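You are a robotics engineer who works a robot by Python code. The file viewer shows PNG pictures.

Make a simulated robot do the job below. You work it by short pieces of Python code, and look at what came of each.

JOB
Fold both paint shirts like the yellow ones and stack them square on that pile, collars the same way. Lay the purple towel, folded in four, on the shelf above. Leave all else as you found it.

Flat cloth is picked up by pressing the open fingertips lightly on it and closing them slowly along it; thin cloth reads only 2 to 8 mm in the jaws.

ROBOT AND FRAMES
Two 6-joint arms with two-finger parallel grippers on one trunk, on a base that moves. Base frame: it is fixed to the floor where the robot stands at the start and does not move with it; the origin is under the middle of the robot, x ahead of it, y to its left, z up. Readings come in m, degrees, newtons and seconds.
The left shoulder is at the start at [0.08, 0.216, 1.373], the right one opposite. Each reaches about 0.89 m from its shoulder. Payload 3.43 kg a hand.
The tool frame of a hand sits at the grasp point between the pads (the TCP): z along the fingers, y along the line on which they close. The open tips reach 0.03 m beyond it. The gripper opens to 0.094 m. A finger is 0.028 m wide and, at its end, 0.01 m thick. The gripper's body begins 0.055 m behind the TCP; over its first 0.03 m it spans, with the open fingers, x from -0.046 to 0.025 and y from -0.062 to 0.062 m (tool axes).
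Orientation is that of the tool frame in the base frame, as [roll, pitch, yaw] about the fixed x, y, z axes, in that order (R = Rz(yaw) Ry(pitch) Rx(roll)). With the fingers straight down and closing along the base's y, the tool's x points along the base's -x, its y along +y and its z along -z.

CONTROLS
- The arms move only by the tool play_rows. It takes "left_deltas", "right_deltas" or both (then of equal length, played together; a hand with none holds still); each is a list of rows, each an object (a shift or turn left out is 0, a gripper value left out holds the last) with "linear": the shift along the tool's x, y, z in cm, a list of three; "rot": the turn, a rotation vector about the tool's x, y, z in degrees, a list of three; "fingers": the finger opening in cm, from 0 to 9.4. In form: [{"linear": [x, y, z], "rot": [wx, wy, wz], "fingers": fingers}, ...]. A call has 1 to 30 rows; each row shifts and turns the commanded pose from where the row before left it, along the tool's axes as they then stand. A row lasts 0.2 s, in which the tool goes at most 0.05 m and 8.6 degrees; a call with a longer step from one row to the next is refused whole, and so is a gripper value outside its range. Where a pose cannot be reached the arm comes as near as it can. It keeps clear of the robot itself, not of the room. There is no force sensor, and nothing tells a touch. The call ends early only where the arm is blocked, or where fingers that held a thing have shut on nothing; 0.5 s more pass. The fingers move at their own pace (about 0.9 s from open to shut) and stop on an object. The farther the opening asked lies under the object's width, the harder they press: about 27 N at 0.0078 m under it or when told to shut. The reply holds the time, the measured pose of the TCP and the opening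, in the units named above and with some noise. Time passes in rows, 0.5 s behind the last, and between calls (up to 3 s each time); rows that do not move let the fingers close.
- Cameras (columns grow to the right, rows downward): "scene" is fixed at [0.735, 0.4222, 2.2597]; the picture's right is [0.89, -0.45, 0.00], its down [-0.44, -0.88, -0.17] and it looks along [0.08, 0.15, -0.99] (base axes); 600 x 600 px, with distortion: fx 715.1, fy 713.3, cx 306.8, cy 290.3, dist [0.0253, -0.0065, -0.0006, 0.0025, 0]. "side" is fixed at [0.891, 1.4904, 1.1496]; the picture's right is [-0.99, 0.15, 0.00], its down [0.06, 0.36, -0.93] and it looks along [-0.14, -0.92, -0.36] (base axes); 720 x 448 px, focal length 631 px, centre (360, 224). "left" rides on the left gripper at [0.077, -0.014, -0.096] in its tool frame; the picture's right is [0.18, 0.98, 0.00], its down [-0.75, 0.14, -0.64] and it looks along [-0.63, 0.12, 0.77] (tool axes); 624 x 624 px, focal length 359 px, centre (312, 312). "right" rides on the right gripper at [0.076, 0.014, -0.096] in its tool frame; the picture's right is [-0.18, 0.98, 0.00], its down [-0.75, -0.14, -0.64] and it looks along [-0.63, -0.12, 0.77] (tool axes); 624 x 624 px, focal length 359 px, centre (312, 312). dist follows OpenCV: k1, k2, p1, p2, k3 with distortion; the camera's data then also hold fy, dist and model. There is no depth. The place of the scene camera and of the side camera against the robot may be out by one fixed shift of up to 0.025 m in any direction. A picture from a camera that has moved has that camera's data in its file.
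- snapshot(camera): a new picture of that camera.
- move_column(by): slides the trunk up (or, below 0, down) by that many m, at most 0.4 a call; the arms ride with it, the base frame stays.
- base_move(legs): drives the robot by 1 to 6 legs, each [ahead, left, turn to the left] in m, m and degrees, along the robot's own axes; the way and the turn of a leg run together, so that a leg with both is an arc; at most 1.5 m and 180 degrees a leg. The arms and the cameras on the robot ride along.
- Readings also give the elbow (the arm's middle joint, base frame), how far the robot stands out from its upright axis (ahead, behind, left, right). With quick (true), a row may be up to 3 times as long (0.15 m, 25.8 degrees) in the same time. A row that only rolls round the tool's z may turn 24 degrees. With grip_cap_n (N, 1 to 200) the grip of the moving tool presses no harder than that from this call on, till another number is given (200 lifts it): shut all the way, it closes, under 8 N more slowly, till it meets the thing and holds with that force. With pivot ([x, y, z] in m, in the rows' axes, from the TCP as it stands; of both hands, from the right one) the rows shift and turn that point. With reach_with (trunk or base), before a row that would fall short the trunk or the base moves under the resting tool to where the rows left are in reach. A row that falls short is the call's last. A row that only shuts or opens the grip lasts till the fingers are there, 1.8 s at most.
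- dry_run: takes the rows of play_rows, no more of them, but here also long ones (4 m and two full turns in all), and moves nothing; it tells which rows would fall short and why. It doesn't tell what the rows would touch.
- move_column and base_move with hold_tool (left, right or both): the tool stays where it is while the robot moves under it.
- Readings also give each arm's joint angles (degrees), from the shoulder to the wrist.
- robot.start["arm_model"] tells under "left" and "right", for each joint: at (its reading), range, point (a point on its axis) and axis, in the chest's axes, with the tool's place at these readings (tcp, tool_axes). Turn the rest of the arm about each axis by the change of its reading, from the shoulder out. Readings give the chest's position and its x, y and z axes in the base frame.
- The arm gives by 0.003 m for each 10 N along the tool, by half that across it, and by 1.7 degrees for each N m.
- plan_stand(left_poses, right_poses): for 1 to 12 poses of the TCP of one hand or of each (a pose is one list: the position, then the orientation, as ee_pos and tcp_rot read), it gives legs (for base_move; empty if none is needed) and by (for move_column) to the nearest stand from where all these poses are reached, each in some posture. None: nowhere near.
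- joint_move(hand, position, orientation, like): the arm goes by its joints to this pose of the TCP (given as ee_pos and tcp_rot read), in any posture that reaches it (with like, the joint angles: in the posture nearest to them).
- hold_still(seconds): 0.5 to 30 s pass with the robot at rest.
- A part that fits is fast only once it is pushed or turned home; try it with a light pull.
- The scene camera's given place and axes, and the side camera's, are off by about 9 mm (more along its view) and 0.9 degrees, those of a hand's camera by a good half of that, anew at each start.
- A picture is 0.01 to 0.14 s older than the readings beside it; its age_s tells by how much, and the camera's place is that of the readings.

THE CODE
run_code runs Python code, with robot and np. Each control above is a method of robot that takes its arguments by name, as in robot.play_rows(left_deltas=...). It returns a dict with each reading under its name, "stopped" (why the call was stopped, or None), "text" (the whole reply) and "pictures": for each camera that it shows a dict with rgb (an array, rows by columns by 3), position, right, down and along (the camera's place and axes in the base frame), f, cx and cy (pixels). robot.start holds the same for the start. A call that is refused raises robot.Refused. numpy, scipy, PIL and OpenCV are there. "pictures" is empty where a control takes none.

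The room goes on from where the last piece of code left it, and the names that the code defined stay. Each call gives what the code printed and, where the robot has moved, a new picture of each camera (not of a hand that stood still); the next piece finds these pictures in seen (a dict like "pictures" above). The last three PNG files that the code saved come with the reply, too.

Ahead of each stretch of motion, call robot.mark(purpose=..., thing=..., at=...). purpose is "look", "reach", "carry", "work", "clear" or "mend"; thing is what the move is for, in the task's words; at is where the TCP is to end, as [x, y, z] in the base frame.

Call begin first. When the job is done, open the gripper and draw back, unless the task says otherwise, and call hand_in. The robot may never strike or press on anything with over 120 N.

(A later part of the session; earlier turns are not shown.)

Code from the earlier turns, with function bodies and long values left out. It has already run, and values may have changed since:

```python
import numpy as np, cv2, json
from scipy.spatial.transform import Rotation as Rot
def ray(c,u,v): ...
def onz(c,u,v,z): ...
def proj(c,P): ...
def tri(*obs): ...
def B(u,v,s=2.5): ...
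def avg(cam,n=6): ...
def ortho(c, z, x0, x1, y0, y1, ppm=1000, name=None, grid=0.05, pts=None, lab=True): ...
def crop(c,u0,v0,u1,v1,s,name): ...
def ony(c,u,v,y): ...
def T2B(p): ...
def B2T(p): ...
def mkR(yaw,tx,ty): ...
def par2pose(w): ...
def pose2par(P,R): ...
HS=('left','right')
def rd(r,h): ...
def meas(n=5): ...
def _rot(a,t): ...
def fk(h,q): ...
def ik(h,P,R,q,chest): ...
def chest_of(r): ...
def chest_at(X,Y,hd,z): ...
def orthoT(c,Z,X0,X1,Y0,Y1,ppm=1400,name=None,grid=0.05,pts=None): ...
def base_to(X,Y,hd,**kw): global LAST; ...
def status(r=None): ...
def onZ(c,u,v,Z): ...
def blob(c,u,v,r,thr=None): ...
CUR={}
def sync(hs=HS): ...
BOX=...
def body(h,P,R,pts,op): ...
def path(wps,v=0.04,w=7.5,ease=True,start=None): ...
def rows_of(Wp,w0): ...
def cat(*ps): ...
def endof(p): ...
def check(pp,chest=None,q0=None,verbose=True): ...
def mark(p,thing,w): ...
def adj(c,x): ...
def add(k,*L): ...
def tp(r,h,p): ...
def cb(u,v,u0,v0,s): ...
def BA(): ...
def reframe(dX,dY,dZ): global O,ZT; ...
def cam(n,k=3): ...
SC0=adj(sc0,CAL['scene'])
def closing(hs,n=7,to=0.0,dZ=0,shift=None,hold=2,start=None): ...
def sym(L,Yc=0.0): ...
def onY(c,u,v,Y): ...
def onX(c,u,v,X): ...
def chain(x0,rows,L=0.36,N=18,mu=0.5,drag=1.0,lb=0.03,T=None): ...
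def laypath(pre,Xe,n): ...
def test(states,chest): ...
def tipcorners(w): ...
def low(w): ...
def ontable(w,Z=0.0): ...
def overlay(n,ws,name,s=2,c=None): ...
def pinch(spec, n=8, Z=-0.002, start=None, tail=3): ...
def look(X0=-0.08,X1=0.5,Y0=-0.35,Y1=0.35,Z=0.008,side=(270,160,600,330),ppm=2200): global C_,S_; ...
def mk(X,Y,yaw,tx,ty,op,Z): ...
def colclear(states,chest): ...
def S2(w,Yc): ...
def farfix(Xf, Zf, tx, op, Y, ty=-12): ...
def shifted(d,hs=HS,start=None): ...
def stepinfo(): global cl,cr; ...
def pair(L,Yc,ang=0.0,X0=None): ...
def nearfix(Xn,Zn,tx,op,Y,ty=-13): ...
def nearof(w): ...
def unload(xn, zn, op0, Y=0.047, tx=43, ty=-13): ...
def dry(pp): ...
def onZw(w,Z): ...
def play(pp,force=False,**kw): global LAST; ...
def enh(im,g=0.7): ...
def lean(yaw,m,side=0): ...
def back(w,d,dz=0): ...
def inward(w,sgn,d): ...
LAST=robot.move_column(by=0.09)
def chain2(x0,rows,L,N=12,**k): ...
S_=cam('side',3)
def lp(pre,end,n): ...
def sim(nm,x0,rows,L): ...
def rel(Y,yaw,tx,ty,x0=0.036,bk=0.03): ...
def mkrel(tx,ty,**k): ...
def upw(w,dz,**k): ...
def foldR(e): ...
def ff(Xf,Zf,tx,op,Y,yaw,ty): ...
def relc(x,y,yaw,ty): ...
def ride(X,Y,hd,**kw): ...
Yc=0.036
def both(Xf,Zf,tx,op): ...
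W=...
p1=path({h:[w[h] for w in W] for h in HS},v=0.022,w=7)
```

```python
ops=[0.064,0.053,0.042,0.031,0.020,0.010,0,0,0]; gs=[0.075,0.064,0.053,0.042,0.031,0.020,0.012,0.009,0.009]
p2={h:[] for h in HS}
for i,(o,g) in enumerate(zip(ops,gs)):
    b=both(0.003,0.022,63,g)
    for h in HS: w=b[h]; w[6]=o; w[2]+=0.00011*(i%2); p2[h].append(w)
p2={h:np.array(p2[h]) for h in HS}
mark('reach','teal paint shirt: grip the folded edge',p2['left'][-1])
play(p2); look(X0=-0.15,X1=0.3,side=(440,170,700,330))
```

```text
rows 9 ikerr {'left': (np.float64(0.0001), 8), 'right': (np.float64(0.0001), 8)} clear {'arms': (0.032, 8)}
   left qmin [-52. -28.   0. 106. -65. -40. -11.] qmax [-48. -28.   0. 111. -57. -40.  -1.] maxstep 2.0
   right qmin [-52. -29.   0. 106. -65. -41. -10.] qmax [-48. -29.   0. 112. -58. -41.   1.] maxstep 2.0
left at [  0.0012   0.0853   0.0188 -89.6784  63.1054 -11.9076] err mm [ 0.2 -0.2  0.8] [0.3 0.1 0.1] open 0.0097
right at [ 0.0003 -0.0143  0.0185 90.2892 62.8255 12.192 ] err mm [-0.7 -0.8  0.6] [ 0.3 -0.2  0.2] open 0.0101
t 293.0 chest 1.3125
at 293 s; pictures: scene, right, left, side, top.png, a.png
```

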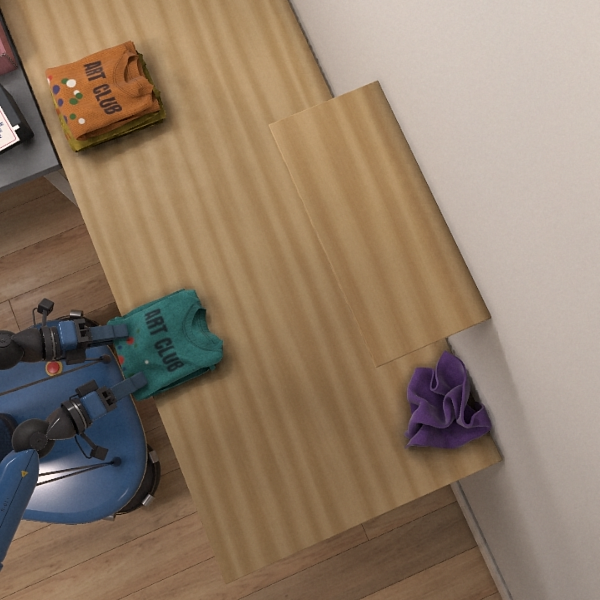

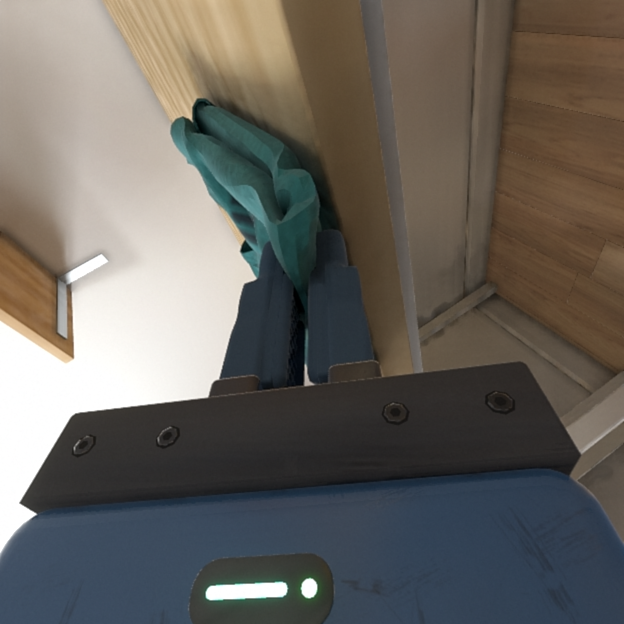

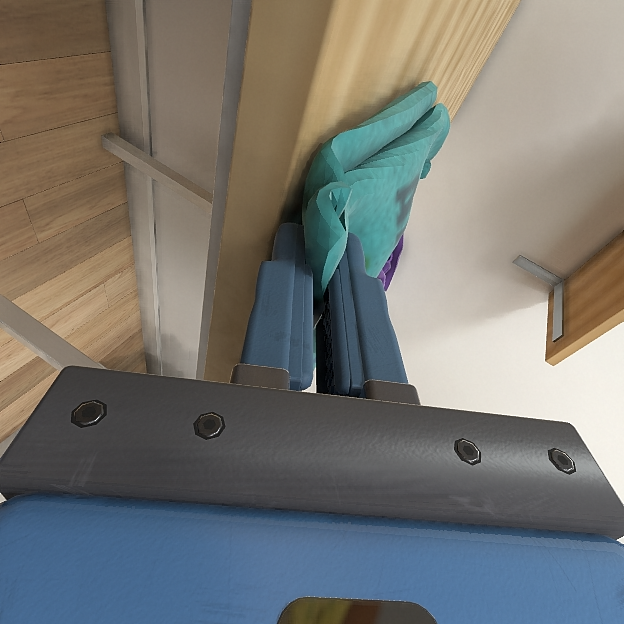

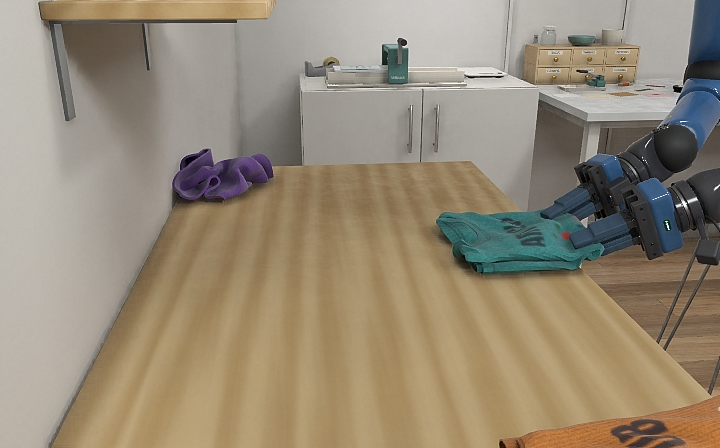

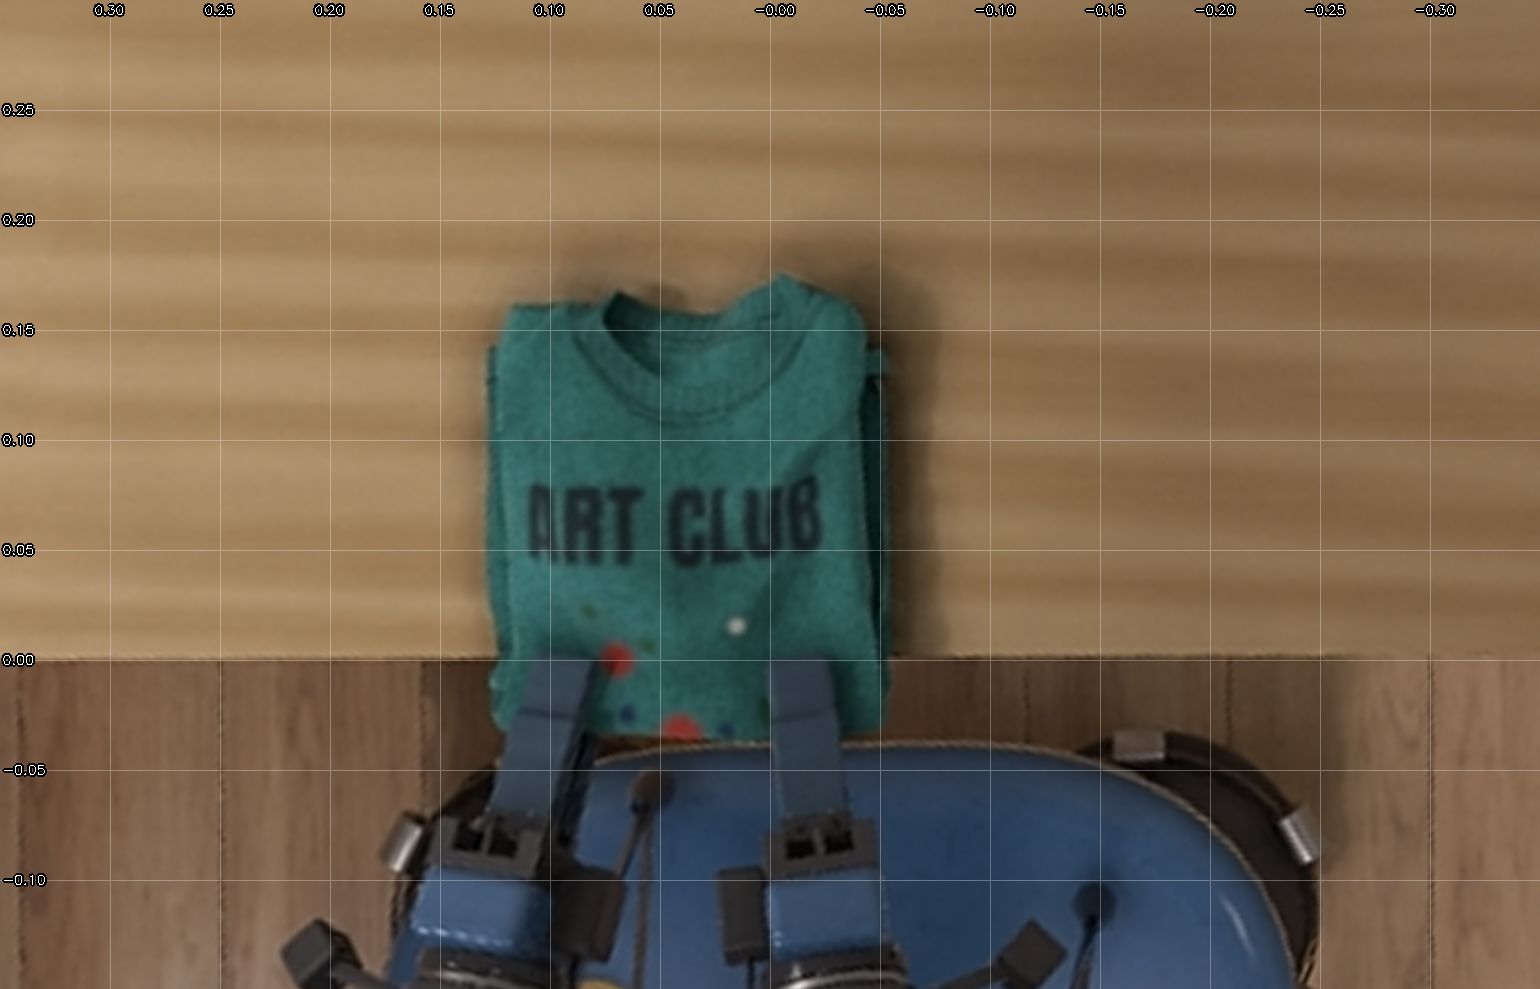

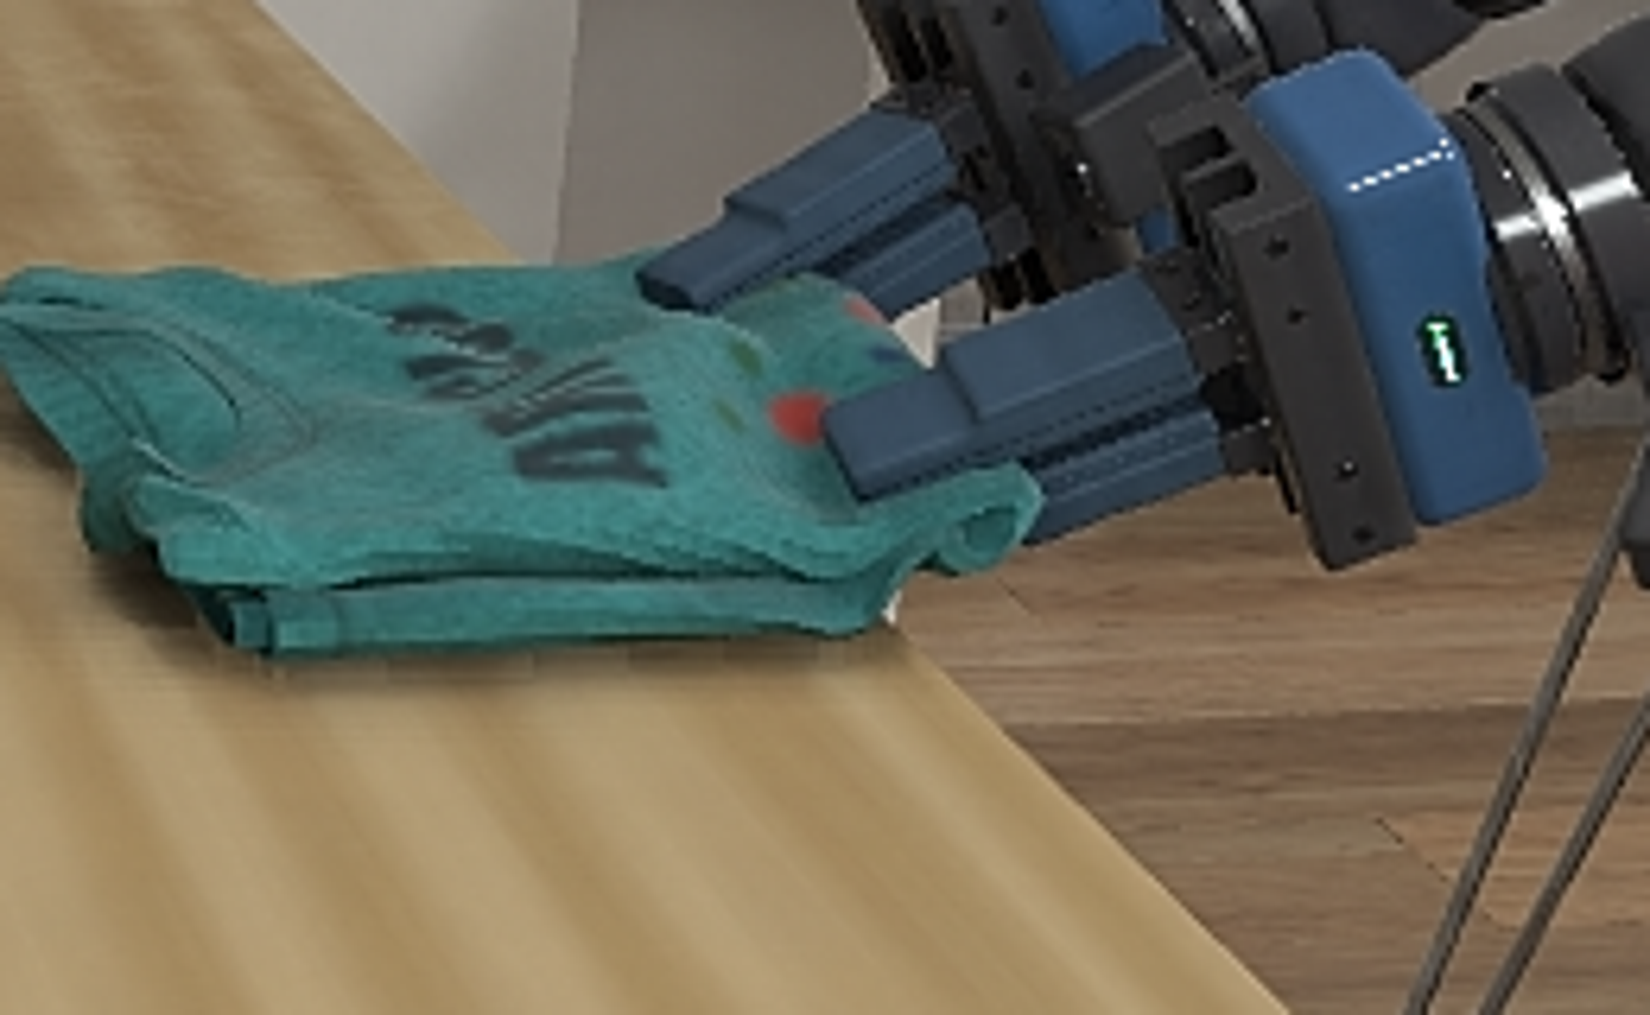

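```python
c=cam('scene',6); orthoT(c,0.068,-0.03,0.32,0.42,0.76,ppm=3200,name='p1.png')
orthoT(SC0,0.041,-0.03,0.32,0.42,0.76,ppm=3200,name='p0.png')
BOX['pile']=((0.035,0.485,0),(0.255,0.68,0.06))
Yp=0.585
Ls=[[0.215,0.0495,0.265,-90,47,-12,0],[0.17,0.0495,0.19,-90,45,-12,0],[0.085,0.0495,0.095,-90,43,-12,0],[0.06,0.0495,0.125,-90,43,-12,0.08],[0.02,0.0495,0.14,-90,43,-12,0.08]]
P_=pair(Ls,Yp,2.5,0.143)
for bx_,by_,hd in ((-0.33,0.10,22),(-0.33,0.12,27),(-0.34,0.12,32),(-0.32,0.10,30),(-0.33,0.11,36)):
    c2=chest_at(bx_,by_,hd,1.3125); out=[]
    for i in range(len(Ls)):
        e_,c_,q=test([{h:P_[h][i] for h in HS}],c2); out.append((float(e_),c_,q['right'][[0,3,5]].round(0).tolist(),q['left'][[0,3,5]].round(0).tolist()))
    print(bx_,by_,hd); [print('   ',o) for o in out]
print(LAST['text'])
```

```text
-0.33 0.1 22
    (0.0, 0.035, [-46.0, 66.0, -81.0], [20.0, 93.0, -93.0])
    (0.0002, 0.036, [-50.0, 65.0, -79.0], [23.0, 95.0, -91.0])
    (0.0, 0.028, [-57.0, 61.0, -75.0], [31.0, 97.0, -89.0])
    (0.0, 0.028, [-60.0, 68.0, -82.0], [33.0, 104.0, -95.0])
    (0.0, 0.022, [-64.0, 72.0, -87.0], [38.0, 111.0, -100.0])
-0.33 0.12 27
    (0.0, 0.035, [-41.0, 78.0, -86.0], [12.0, 92.0, -92.0])
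    (0.0, 0.036, [-45.0, 77.0, -83.0], [15.0, 95.0, -89.0])
    (0.0, 0.028, [-53.0, 73.0, -80.0], [22.0, 98.0, -86.0])
    (0.0, 0.032, [-56.0, 79.0, -86.0], [25.0, 105.0, -93.0])
    (0.0, 0.022, [-60.0, 82.0, -91.0], [29.0, 112.0, -98.0])
-0.34 0.12 32
    (0.0, 0.035, [-36.0, 83.0, -88.0], [6.0, 86.0, -88.0])
    (0.0, 0.036, [-40.0, 82.0, -85.0], [8.0, 89.0, -86.0])
    (0.0, 0.028, [-48.0, 77.0, -81.0], [14.0, 93.0, -84.0])
    (0.0002, 0.032, [-51.0, 83.0, -87.0], [17.0, 101.0, -90.0])
    (0.0, 0.022, [-55.0, 86.0, -92.0], [21.0, 108.0, -96.0])
-0.32 0.1 30
    (0.0, 0.035, [-40.0, 77.0, -87.0], [11.0, 88.0, -91.0])
    (0.0002, 0.036, [-44.0, 76.0, -84.0], [14.0, 91.0, -89.0])
    (0.0, 0.028, [-52.0, 71.0, -80.0], [21.0, 94.0, -87.0])
    (0.0, 0.032, [-55.0, 76.0, -86.0], [23.0, 101.0, -93.0])
    (0.0, 0.022, [-59.0, 79.0, -91.0], [28.0, 108.0, -98.0])
-0.33 0.11 36
    (0.0, 0.035, [-34.0, 85.0, -90.0], [2.0, 82.0, -87.0])
    (0.0001, 0.036, [-38.0, 84.0, -87.0], [5.0, 85.0, -85.0])
    (0.0, 0.028, [-46.0, 79.0, -83.0], [11.0, 90.0, -83.0])
    (0.0001, 0.032, [-49.0, 84.0, -89.0], [13.0, 98.0, -90.0])
    (0.0, 0.022, [-54.0, 87.0, -94.0], [17.0, 105.0, -95.0])
time_s: 293.0
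left_ee_pos: [0.4561, 0.7431, 0.8118]
left_tcp_rot: [116.2, 9.9, 80.9]
left_opening: 0.0097
left_joint angles: [-48.4, -28.2, 0.0, 111.3, -57.5, -40.0, -10.7]
left_elbow: [0.081, 1.029, 0.976]
right_ee_pos: [0.4491, 0.6336, 0.8117]
right_tcp_rot: [-116.4, 9.6, -87.0]
right_opening: 0.0101
right_joint angles: [-47.7, -29.1, 0.0, 112.0, -57.5, -40.3, -10.6]
right_elbow: [0.047, 0.389, 0.978]
left joints allow a turn about the tool's z of: [160.0, -180.0]
right joints allow a turn about the tool's z of: [180.0, -160.0]
trunk travel left (down, up): [-0.644, 0.196]
robot x, y, heading: [0.075, 0.7115, -2.3]
stands out: [0.41, 0.4, 0.4, 0.4]
chest position: [0.0788, 0.7095, 1.3125]
chest axes: [[0.999, -0.0452, -0.0001], [0.0452, 0.999, 0.0], [0.0001, 0.0, 1.0]]
at 293 s; pictures: p1.png, p0.png
```

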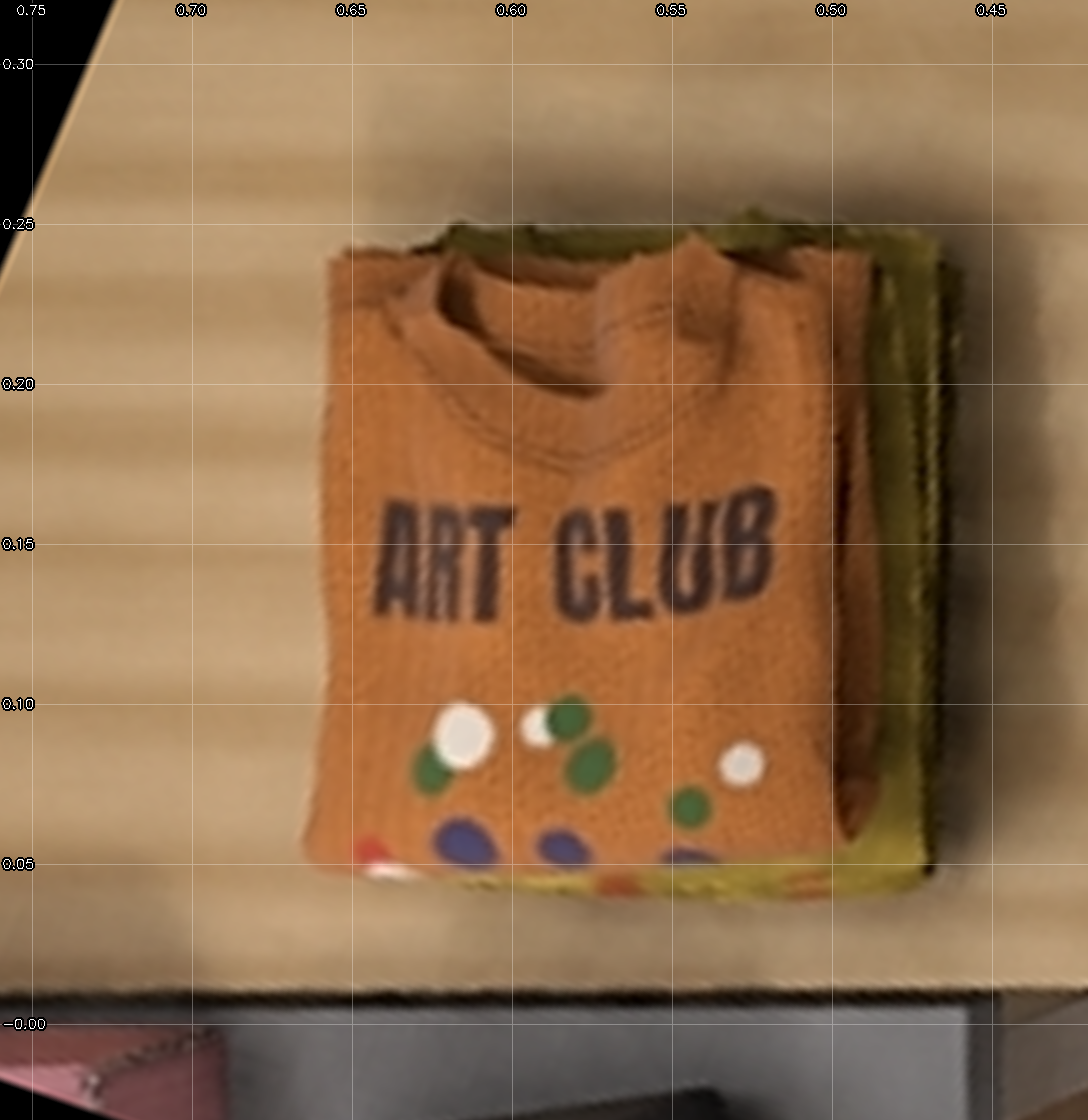

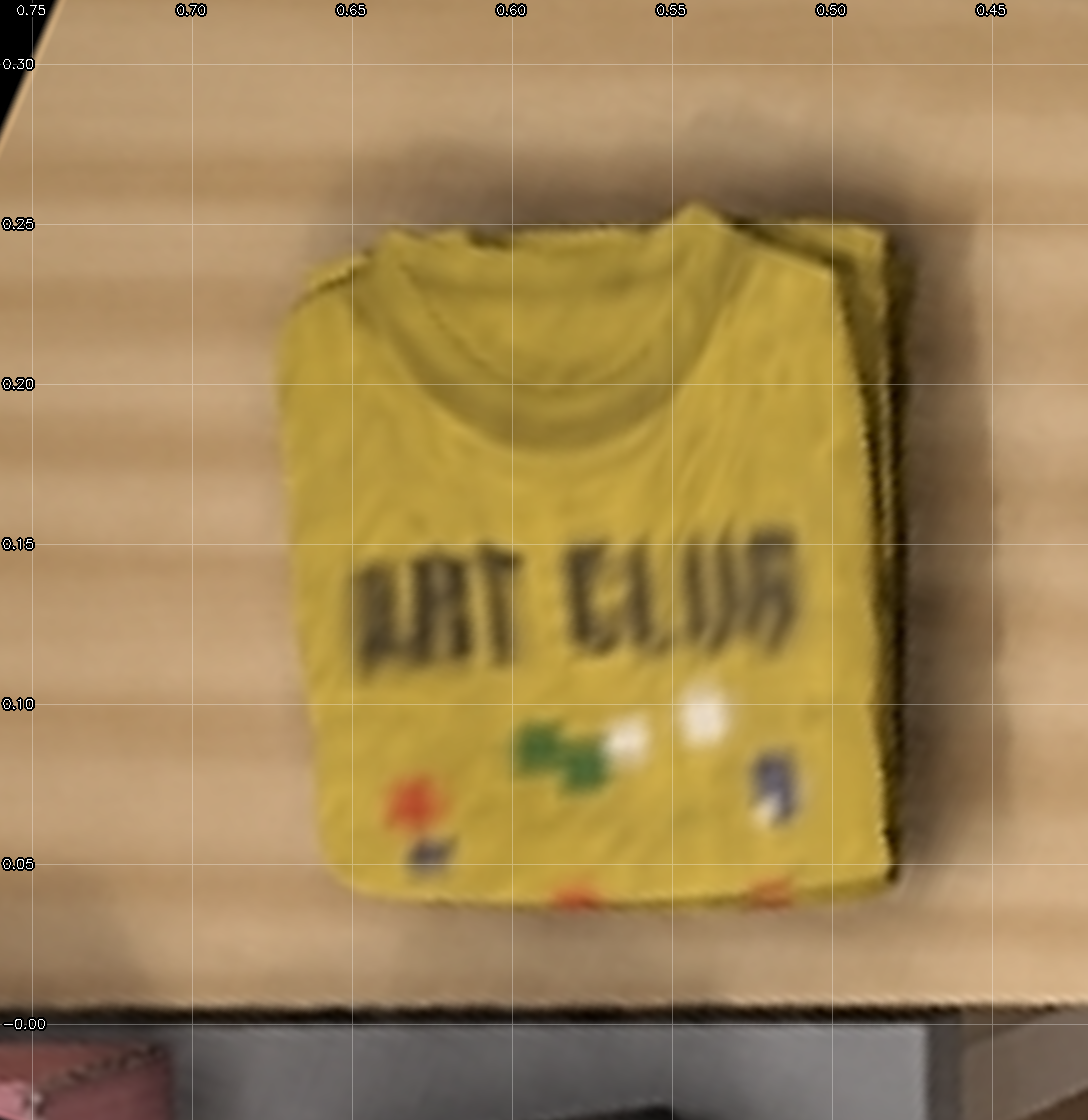

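```python
Lw=[[0.016,0.0495,0.07,-90,58,-12,0],[0.06,0.0495,0.14,-90,53,-12,0],[0.115,0.0495,0.205,-90,49,-12,0],[0.14,0.0495,0.275,-90,48,-12,0]]
p3=path(sym(Lw,Yc),v=0.03)
mark('carry','teal paint shirt: to the pile',[0.082,0.585,0.09,0,0,0,0])
play(p3); look(X0=-0.15,X1=0.3,side=(400,0,680,260))
```

```text
rows 11 ikerr {'left': (np.float64(0.0001), 1), 'right': (np.float64(0.0001), 1)} clear {'arms': (0.032, 0)}
   left qmin [-47. -28.   0. 115. -51. -97. -71.] qmax [-24.  11.   0. 135.  -7. -41. -19.] maxstep 13.0
   right qmin [-46. -29.   0. 115. -52. -97. -71.] qmax [-23.  11.   0. 136.  -7. -42. -17.] maxstep 13.0
left at [  0.1397   0.0858   0.2761 -90.0195  48.2768 -12.0069] err mm [-0.3  0.3  1.1] [-0.   0.3 -0. ] open 0.0095
right at [ 0.1393 -0.0143  0.2763 90.322  48.1387 12.0294] err mm [-0.7 -0.8  1.3] [0.3 0.1 0. ] open 0.0097
t 295.9 chest 1.3125
at 298 s; pictures: scene, right, left, side, top.png, a.png
```

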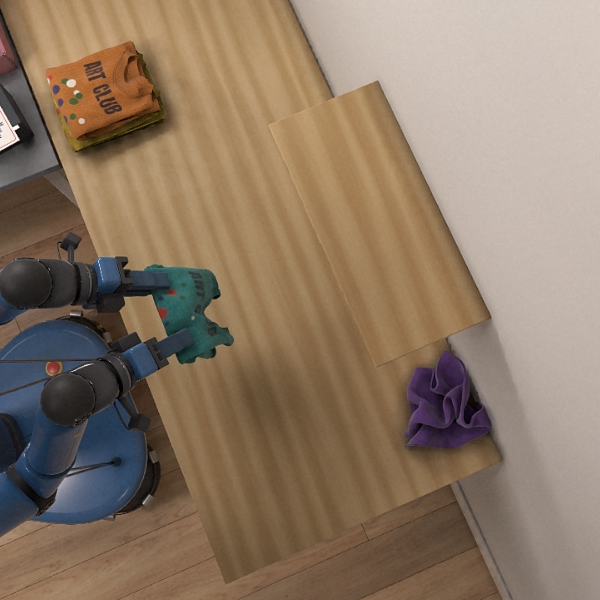

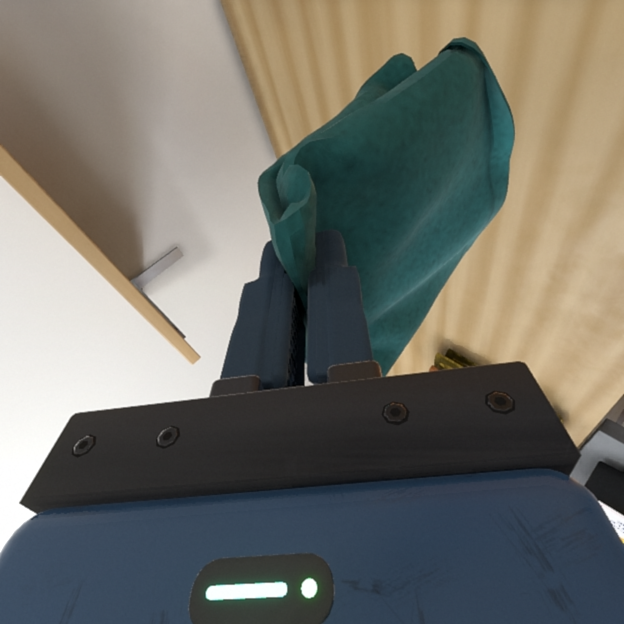

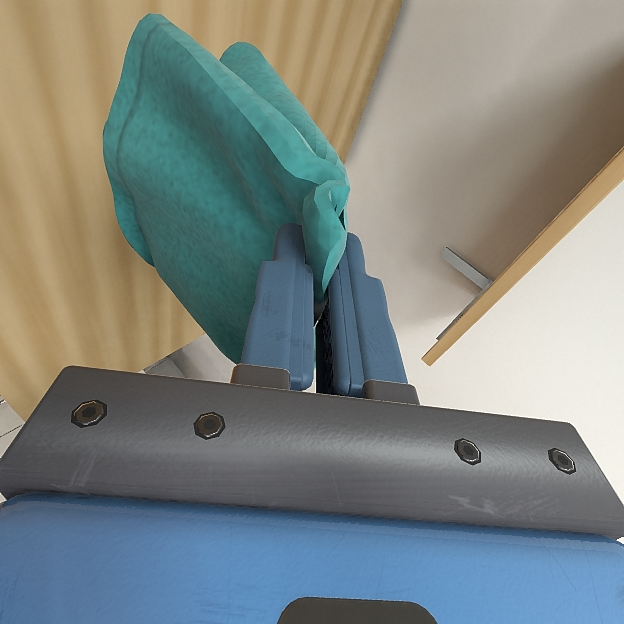

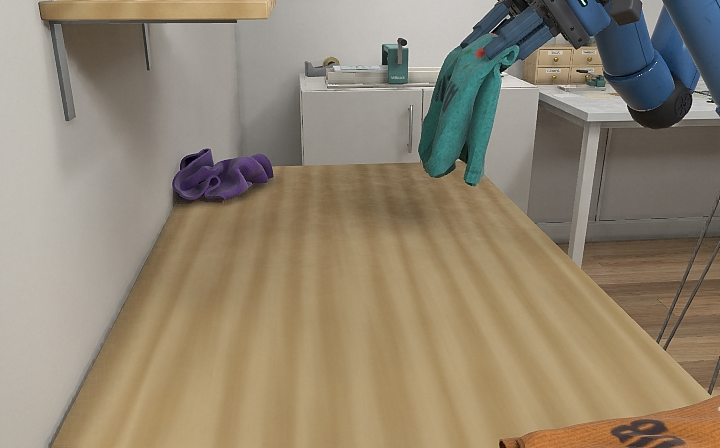

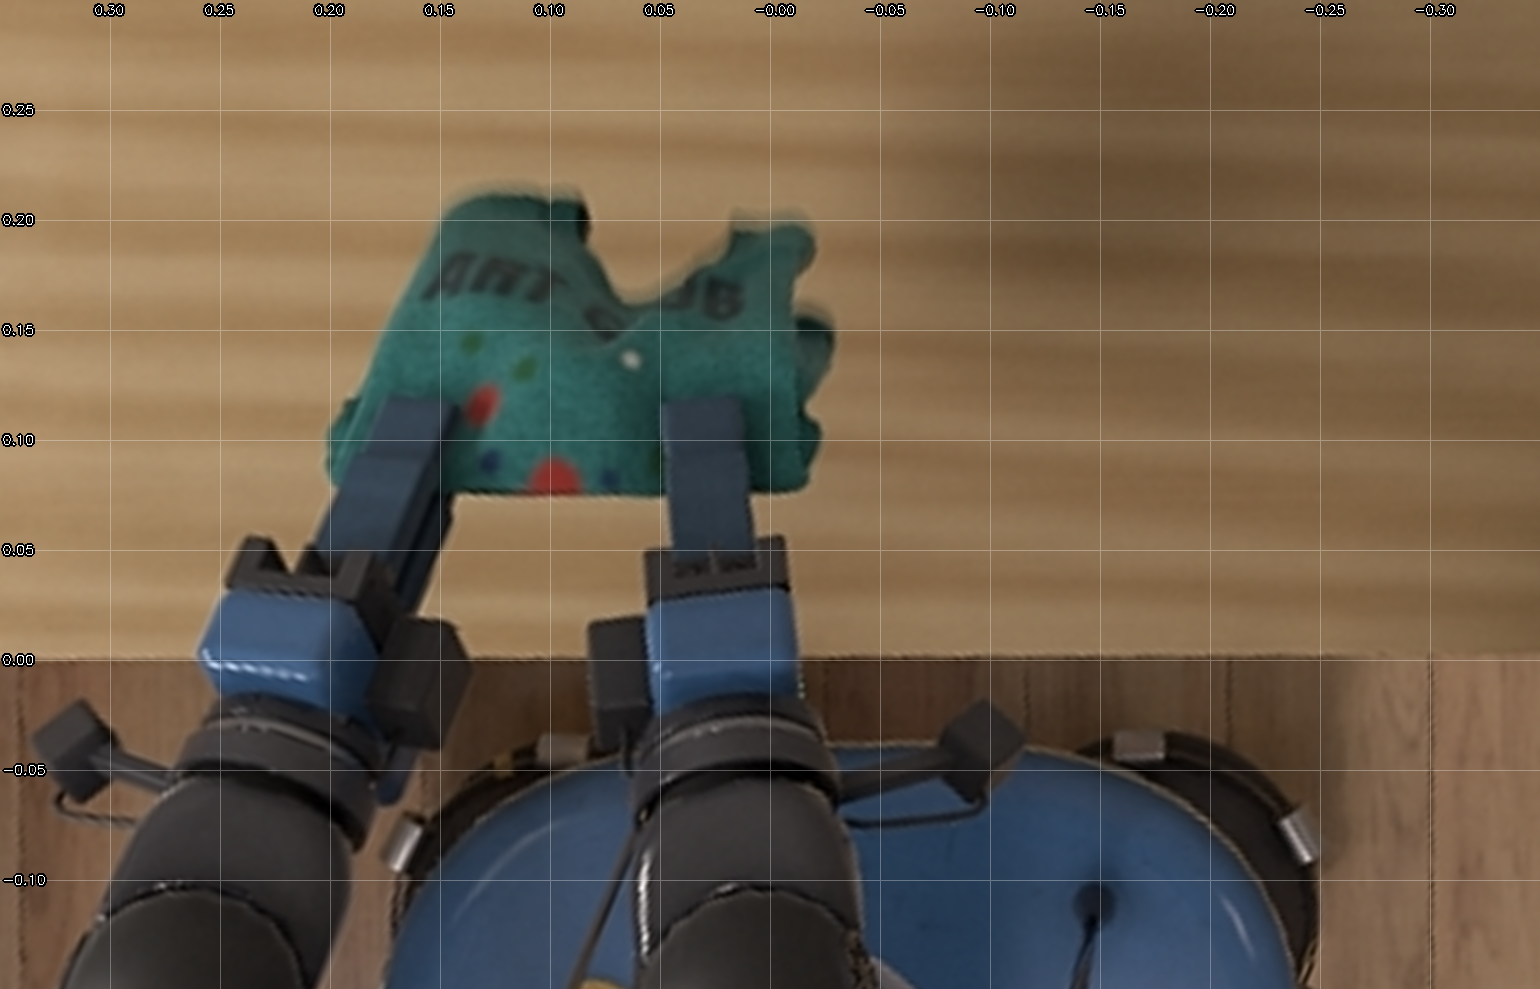

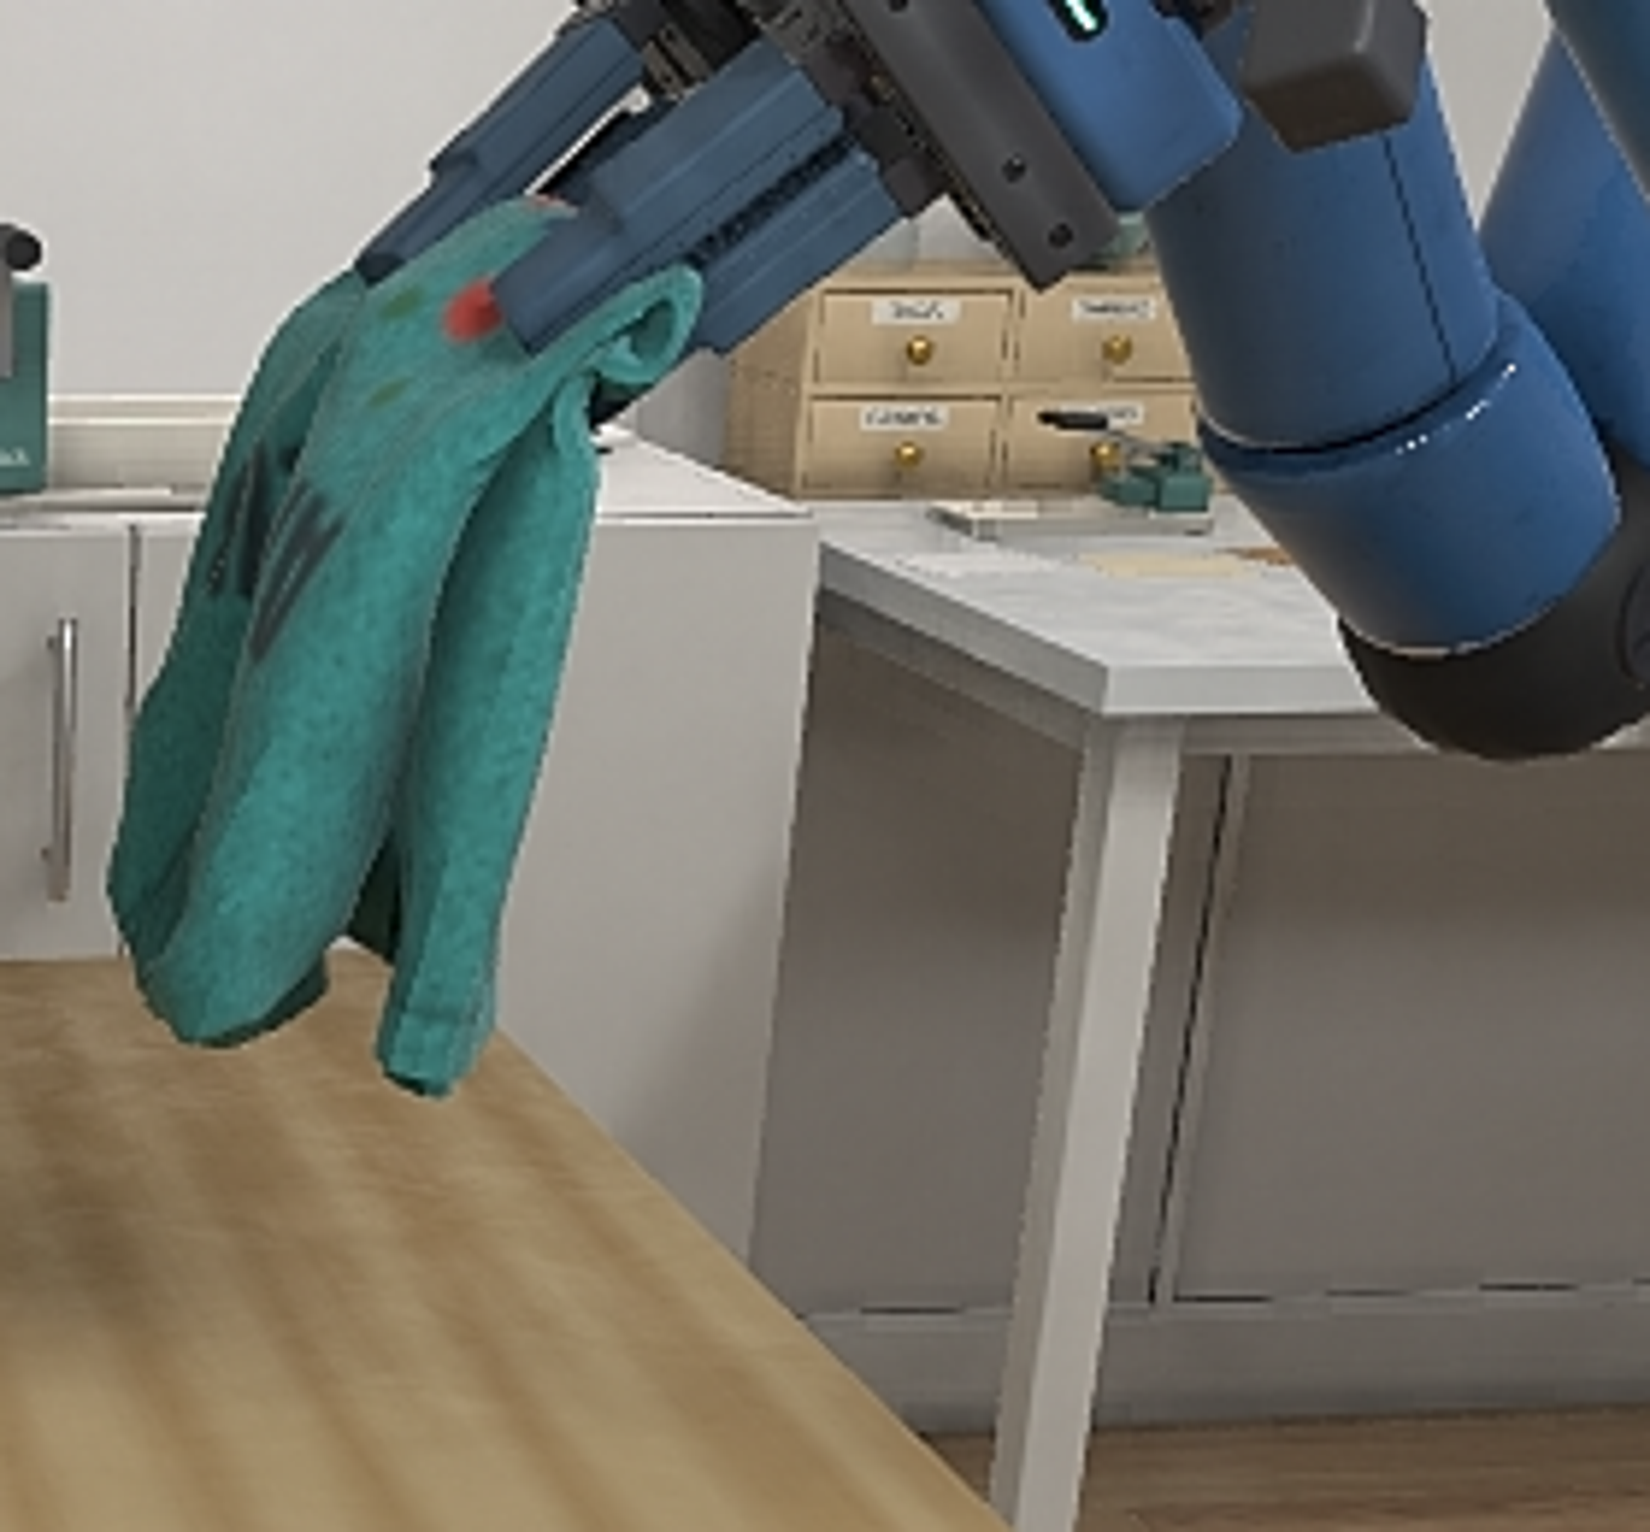

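```python
print('hem L',onY(S_,473,185,0.122).round(3),'top L',onY(S_,436,177,0.095).round(3),'top R',onY(S_,419,150,-0.03).round(3),'tip',onY(S_,487,59,0.098).round(3))
mark('carry','teal paint shirt: to the pile',[0.082,0.585,0.09,0,0,0,0])
base_to(-0.335,0.10,32); sync(); status(); look(X0=-0.1,X1=0.35,Y0=0.2,Y1=0.75,side=(400,0,720,448))
```

```text
hem L [0.162 0.122 0.126] top L [0.204 0.095 0.13 ] top R [ 0.203 -0.03   0.134] tip [0.149 0.098 0.278]
left [  0.1058   0.4199   0.2763 -59.0111  47.4668  14.7849] open 0.0095 q [-23.8, 11.2, 0.0, 135.1, -7.0, -96.9, -71.1]
right [  0.1575   0.3347   0.2763 121.3307  34.925   35.2904] open 0.0095 q [-22.6, 10.7, 0.0, 136.0, -7.0, -97.4, -71.1]
t 299.7 base T [-0.3275  0.1035] 31.65 chest z 1.3125 stopped None
at 302 s; pictures: scene, right, left, side, top.png
```

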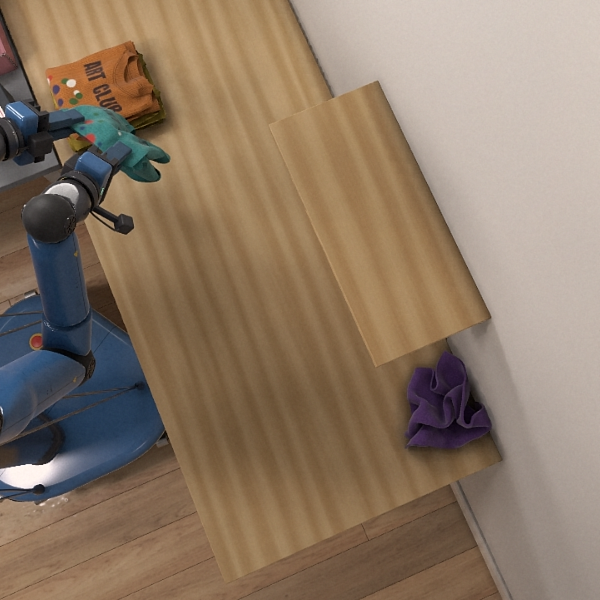

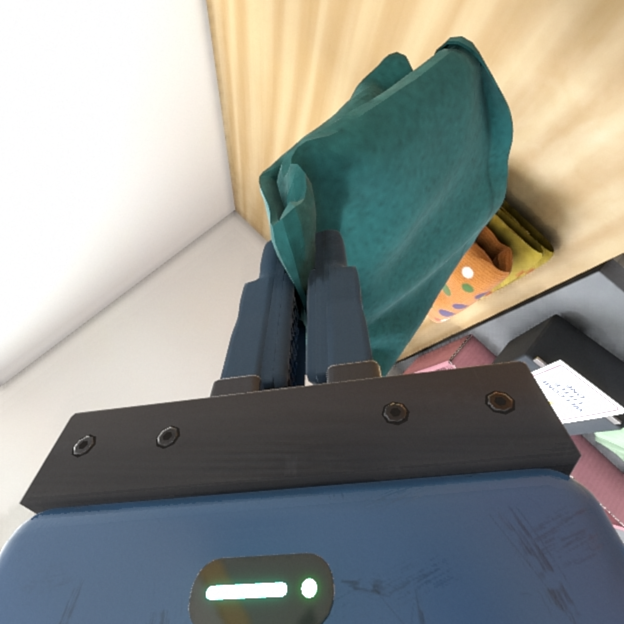

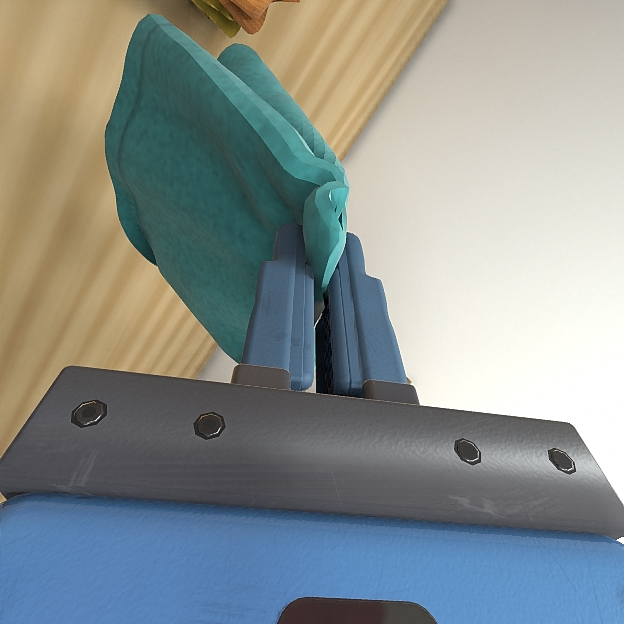

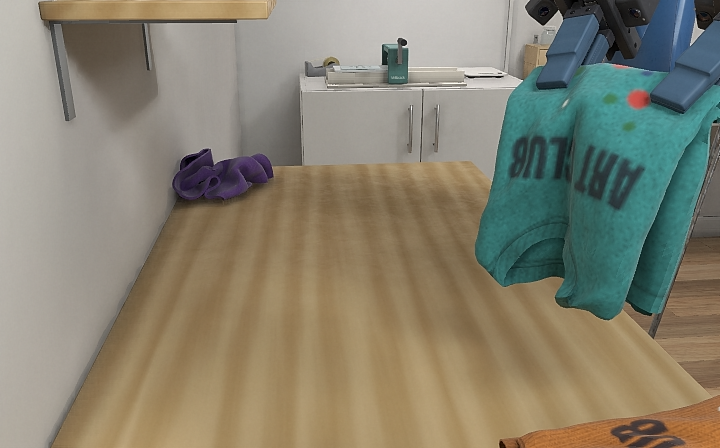

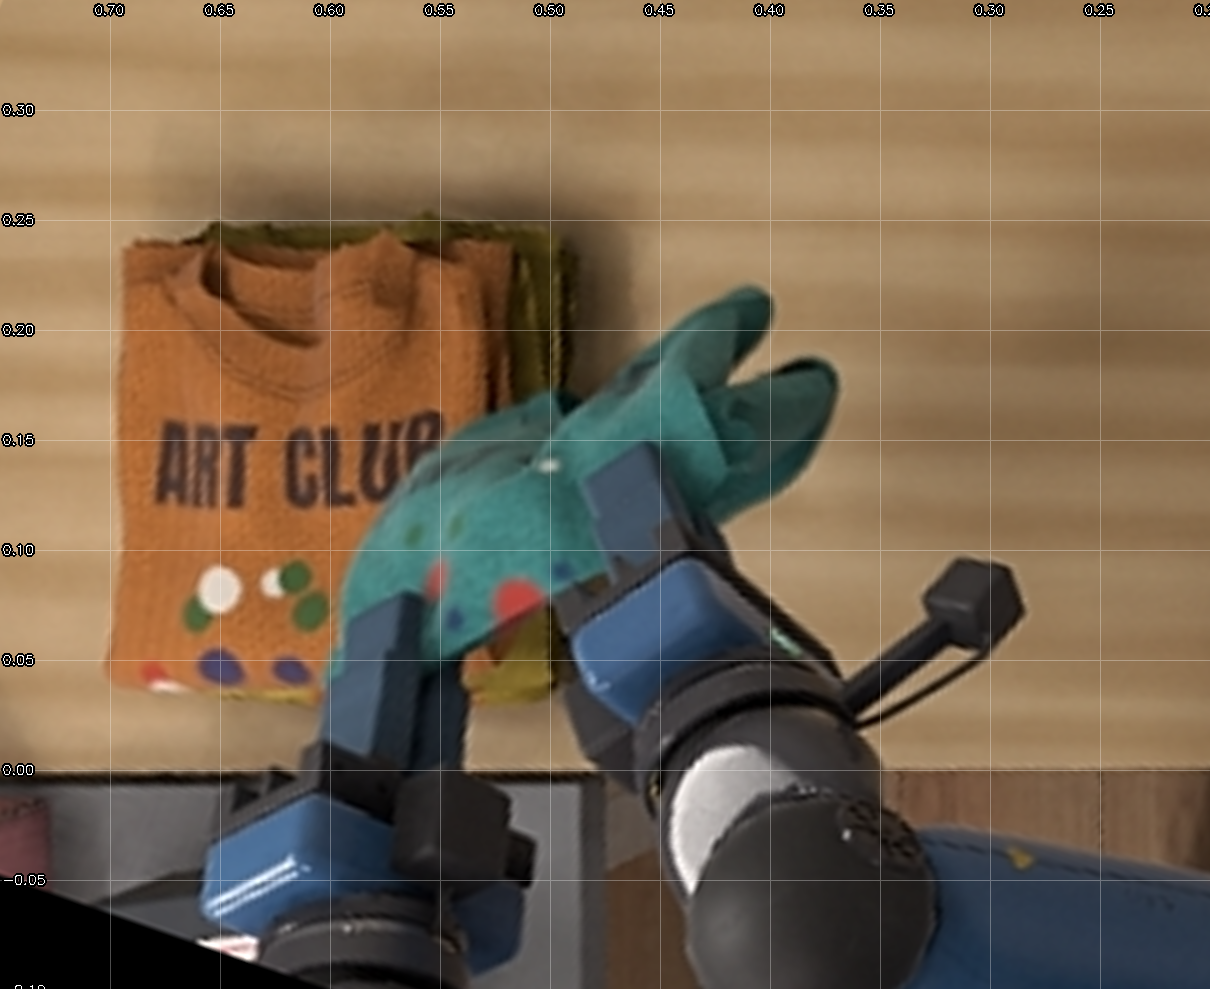

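```python
Yp=0.583
mid=pair([[0.0,0.05,0.272,-90,47.5,-12,0]],0.50,14,0.0); 
for h in HS: mid[h][0][0]+=0.195
Ls=[[0.238,0.05,0.252,-90,47,-12,0],[0.227,0.05,0.220,-90,47,-12,0],[0.185,0.05,0.201,-90,47,-12,0],[0.13,0.05,0.165,-90,47,-12,0],[0.097,0.05,0.124,-90,47,-12,0],[0.083,0.05,0.094,-90,47,-12,0]]
P_=pair(Ls,Yp,2.5,0.143)
p1=path({h:[mid[h][0],P_[h][0]] for h in HS},v=0.035)
p2=path({h:P_[h][1:] for h in HS},v=[0.015,0.022,0.025,0.022,0.015],start=endof(p1))
pp=cat(p1,p2); check(pp); print(dry(pp)['text'][:200])
print(np.linalg.norm(pp['left'][:,:3]-pp['right'][:,:3],axis=1).round(4))
```

```text
rows 22 ikerr {'left': (np.float64(0.0002), 10), 'right': (np.float64(0.0002), 10)} clear {'greythings': (0.022, 'left', 21), 'pile': (0.027, 'left', 21), 'arms': (0.032, 21)}
   left qmin [ -20.   12.    0.   77.   -3.  -96. -135.] qmax [ 19.  41.   0. 133.  42. -82. -74.] maxstep 10.0
   right qmin [-51.  12.   0.  70. -44. -97. -69.] qmax [-24.  43.   0. 133. -10. -79.  -9.] maxstep 10.0
every row is in reach
[0.0996 0.0997 0.0997 0.0998 0.1    0.1001 0.1001 0.1    0.1    0.1    0.1    0.1    0.1    0.1    0.1    0.1    0.1    0.1    0.1    0.1    0.1
 0.1   ]
at 302 s; pictures: scene, side
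```

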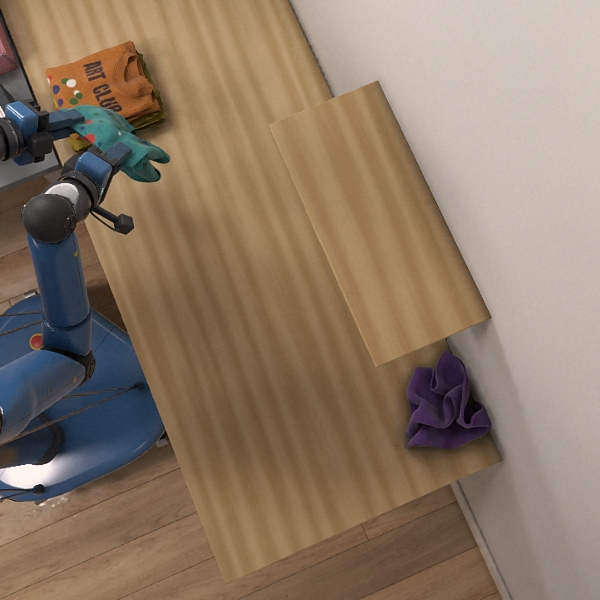

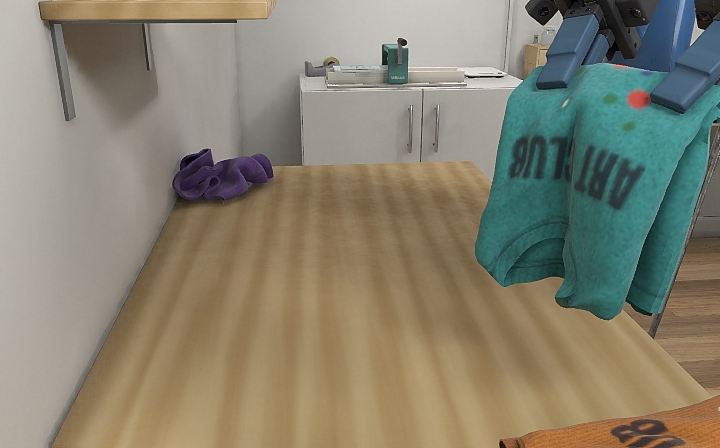

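```python
mark('carry','teal paint shirt: lay it on the pile',[0.083,0.583,0.094,0,0,0,0])
play(pp); look(X0=-0.03,X1=0.32,Y0=0.42,Y1=0.76,Z=0.09,side=(440,250,720,448),ppm=3200)
```

```text
rows 22 ikerr {'left': (np.float64(0.0002), 10), 'right': (np.float64(0.0002), 10)} clear {'greythings': (0.022, 'left', 21), 'pile': (0.027, 'left', 21), 'arms': (0.032, 21)}
   left qmin [ -20.   12.    0.   77.   -3.  -96. -135.] qmax [ 19.  41.   0. 133.  42. -82. -74.] maxstep 10.0
   right qmin [-51.  12.   0.  70. -44. -97. -69.] qmax [-24.  43.   0. 133. -10. -79.  -9.] maxstep 10.0
left at [  0.0806   0.6309   0.0938 -87.3308  47.4857 -10.0471] err mm [-0.2  0.5 -0.2] [ 0.2  0.  -0.1] open 0.0092
right at [ 0.0849  0.5325  0.0932 92.6194 46.3255 13.925 ] err mm [-0.3  2.  -0.8] [ 0.1 -0.1 -0.1] open 0.0095
t 307.7 chest 1.3125
at 315 s; pictures: scene, right, left, side, top.png, a.png
```

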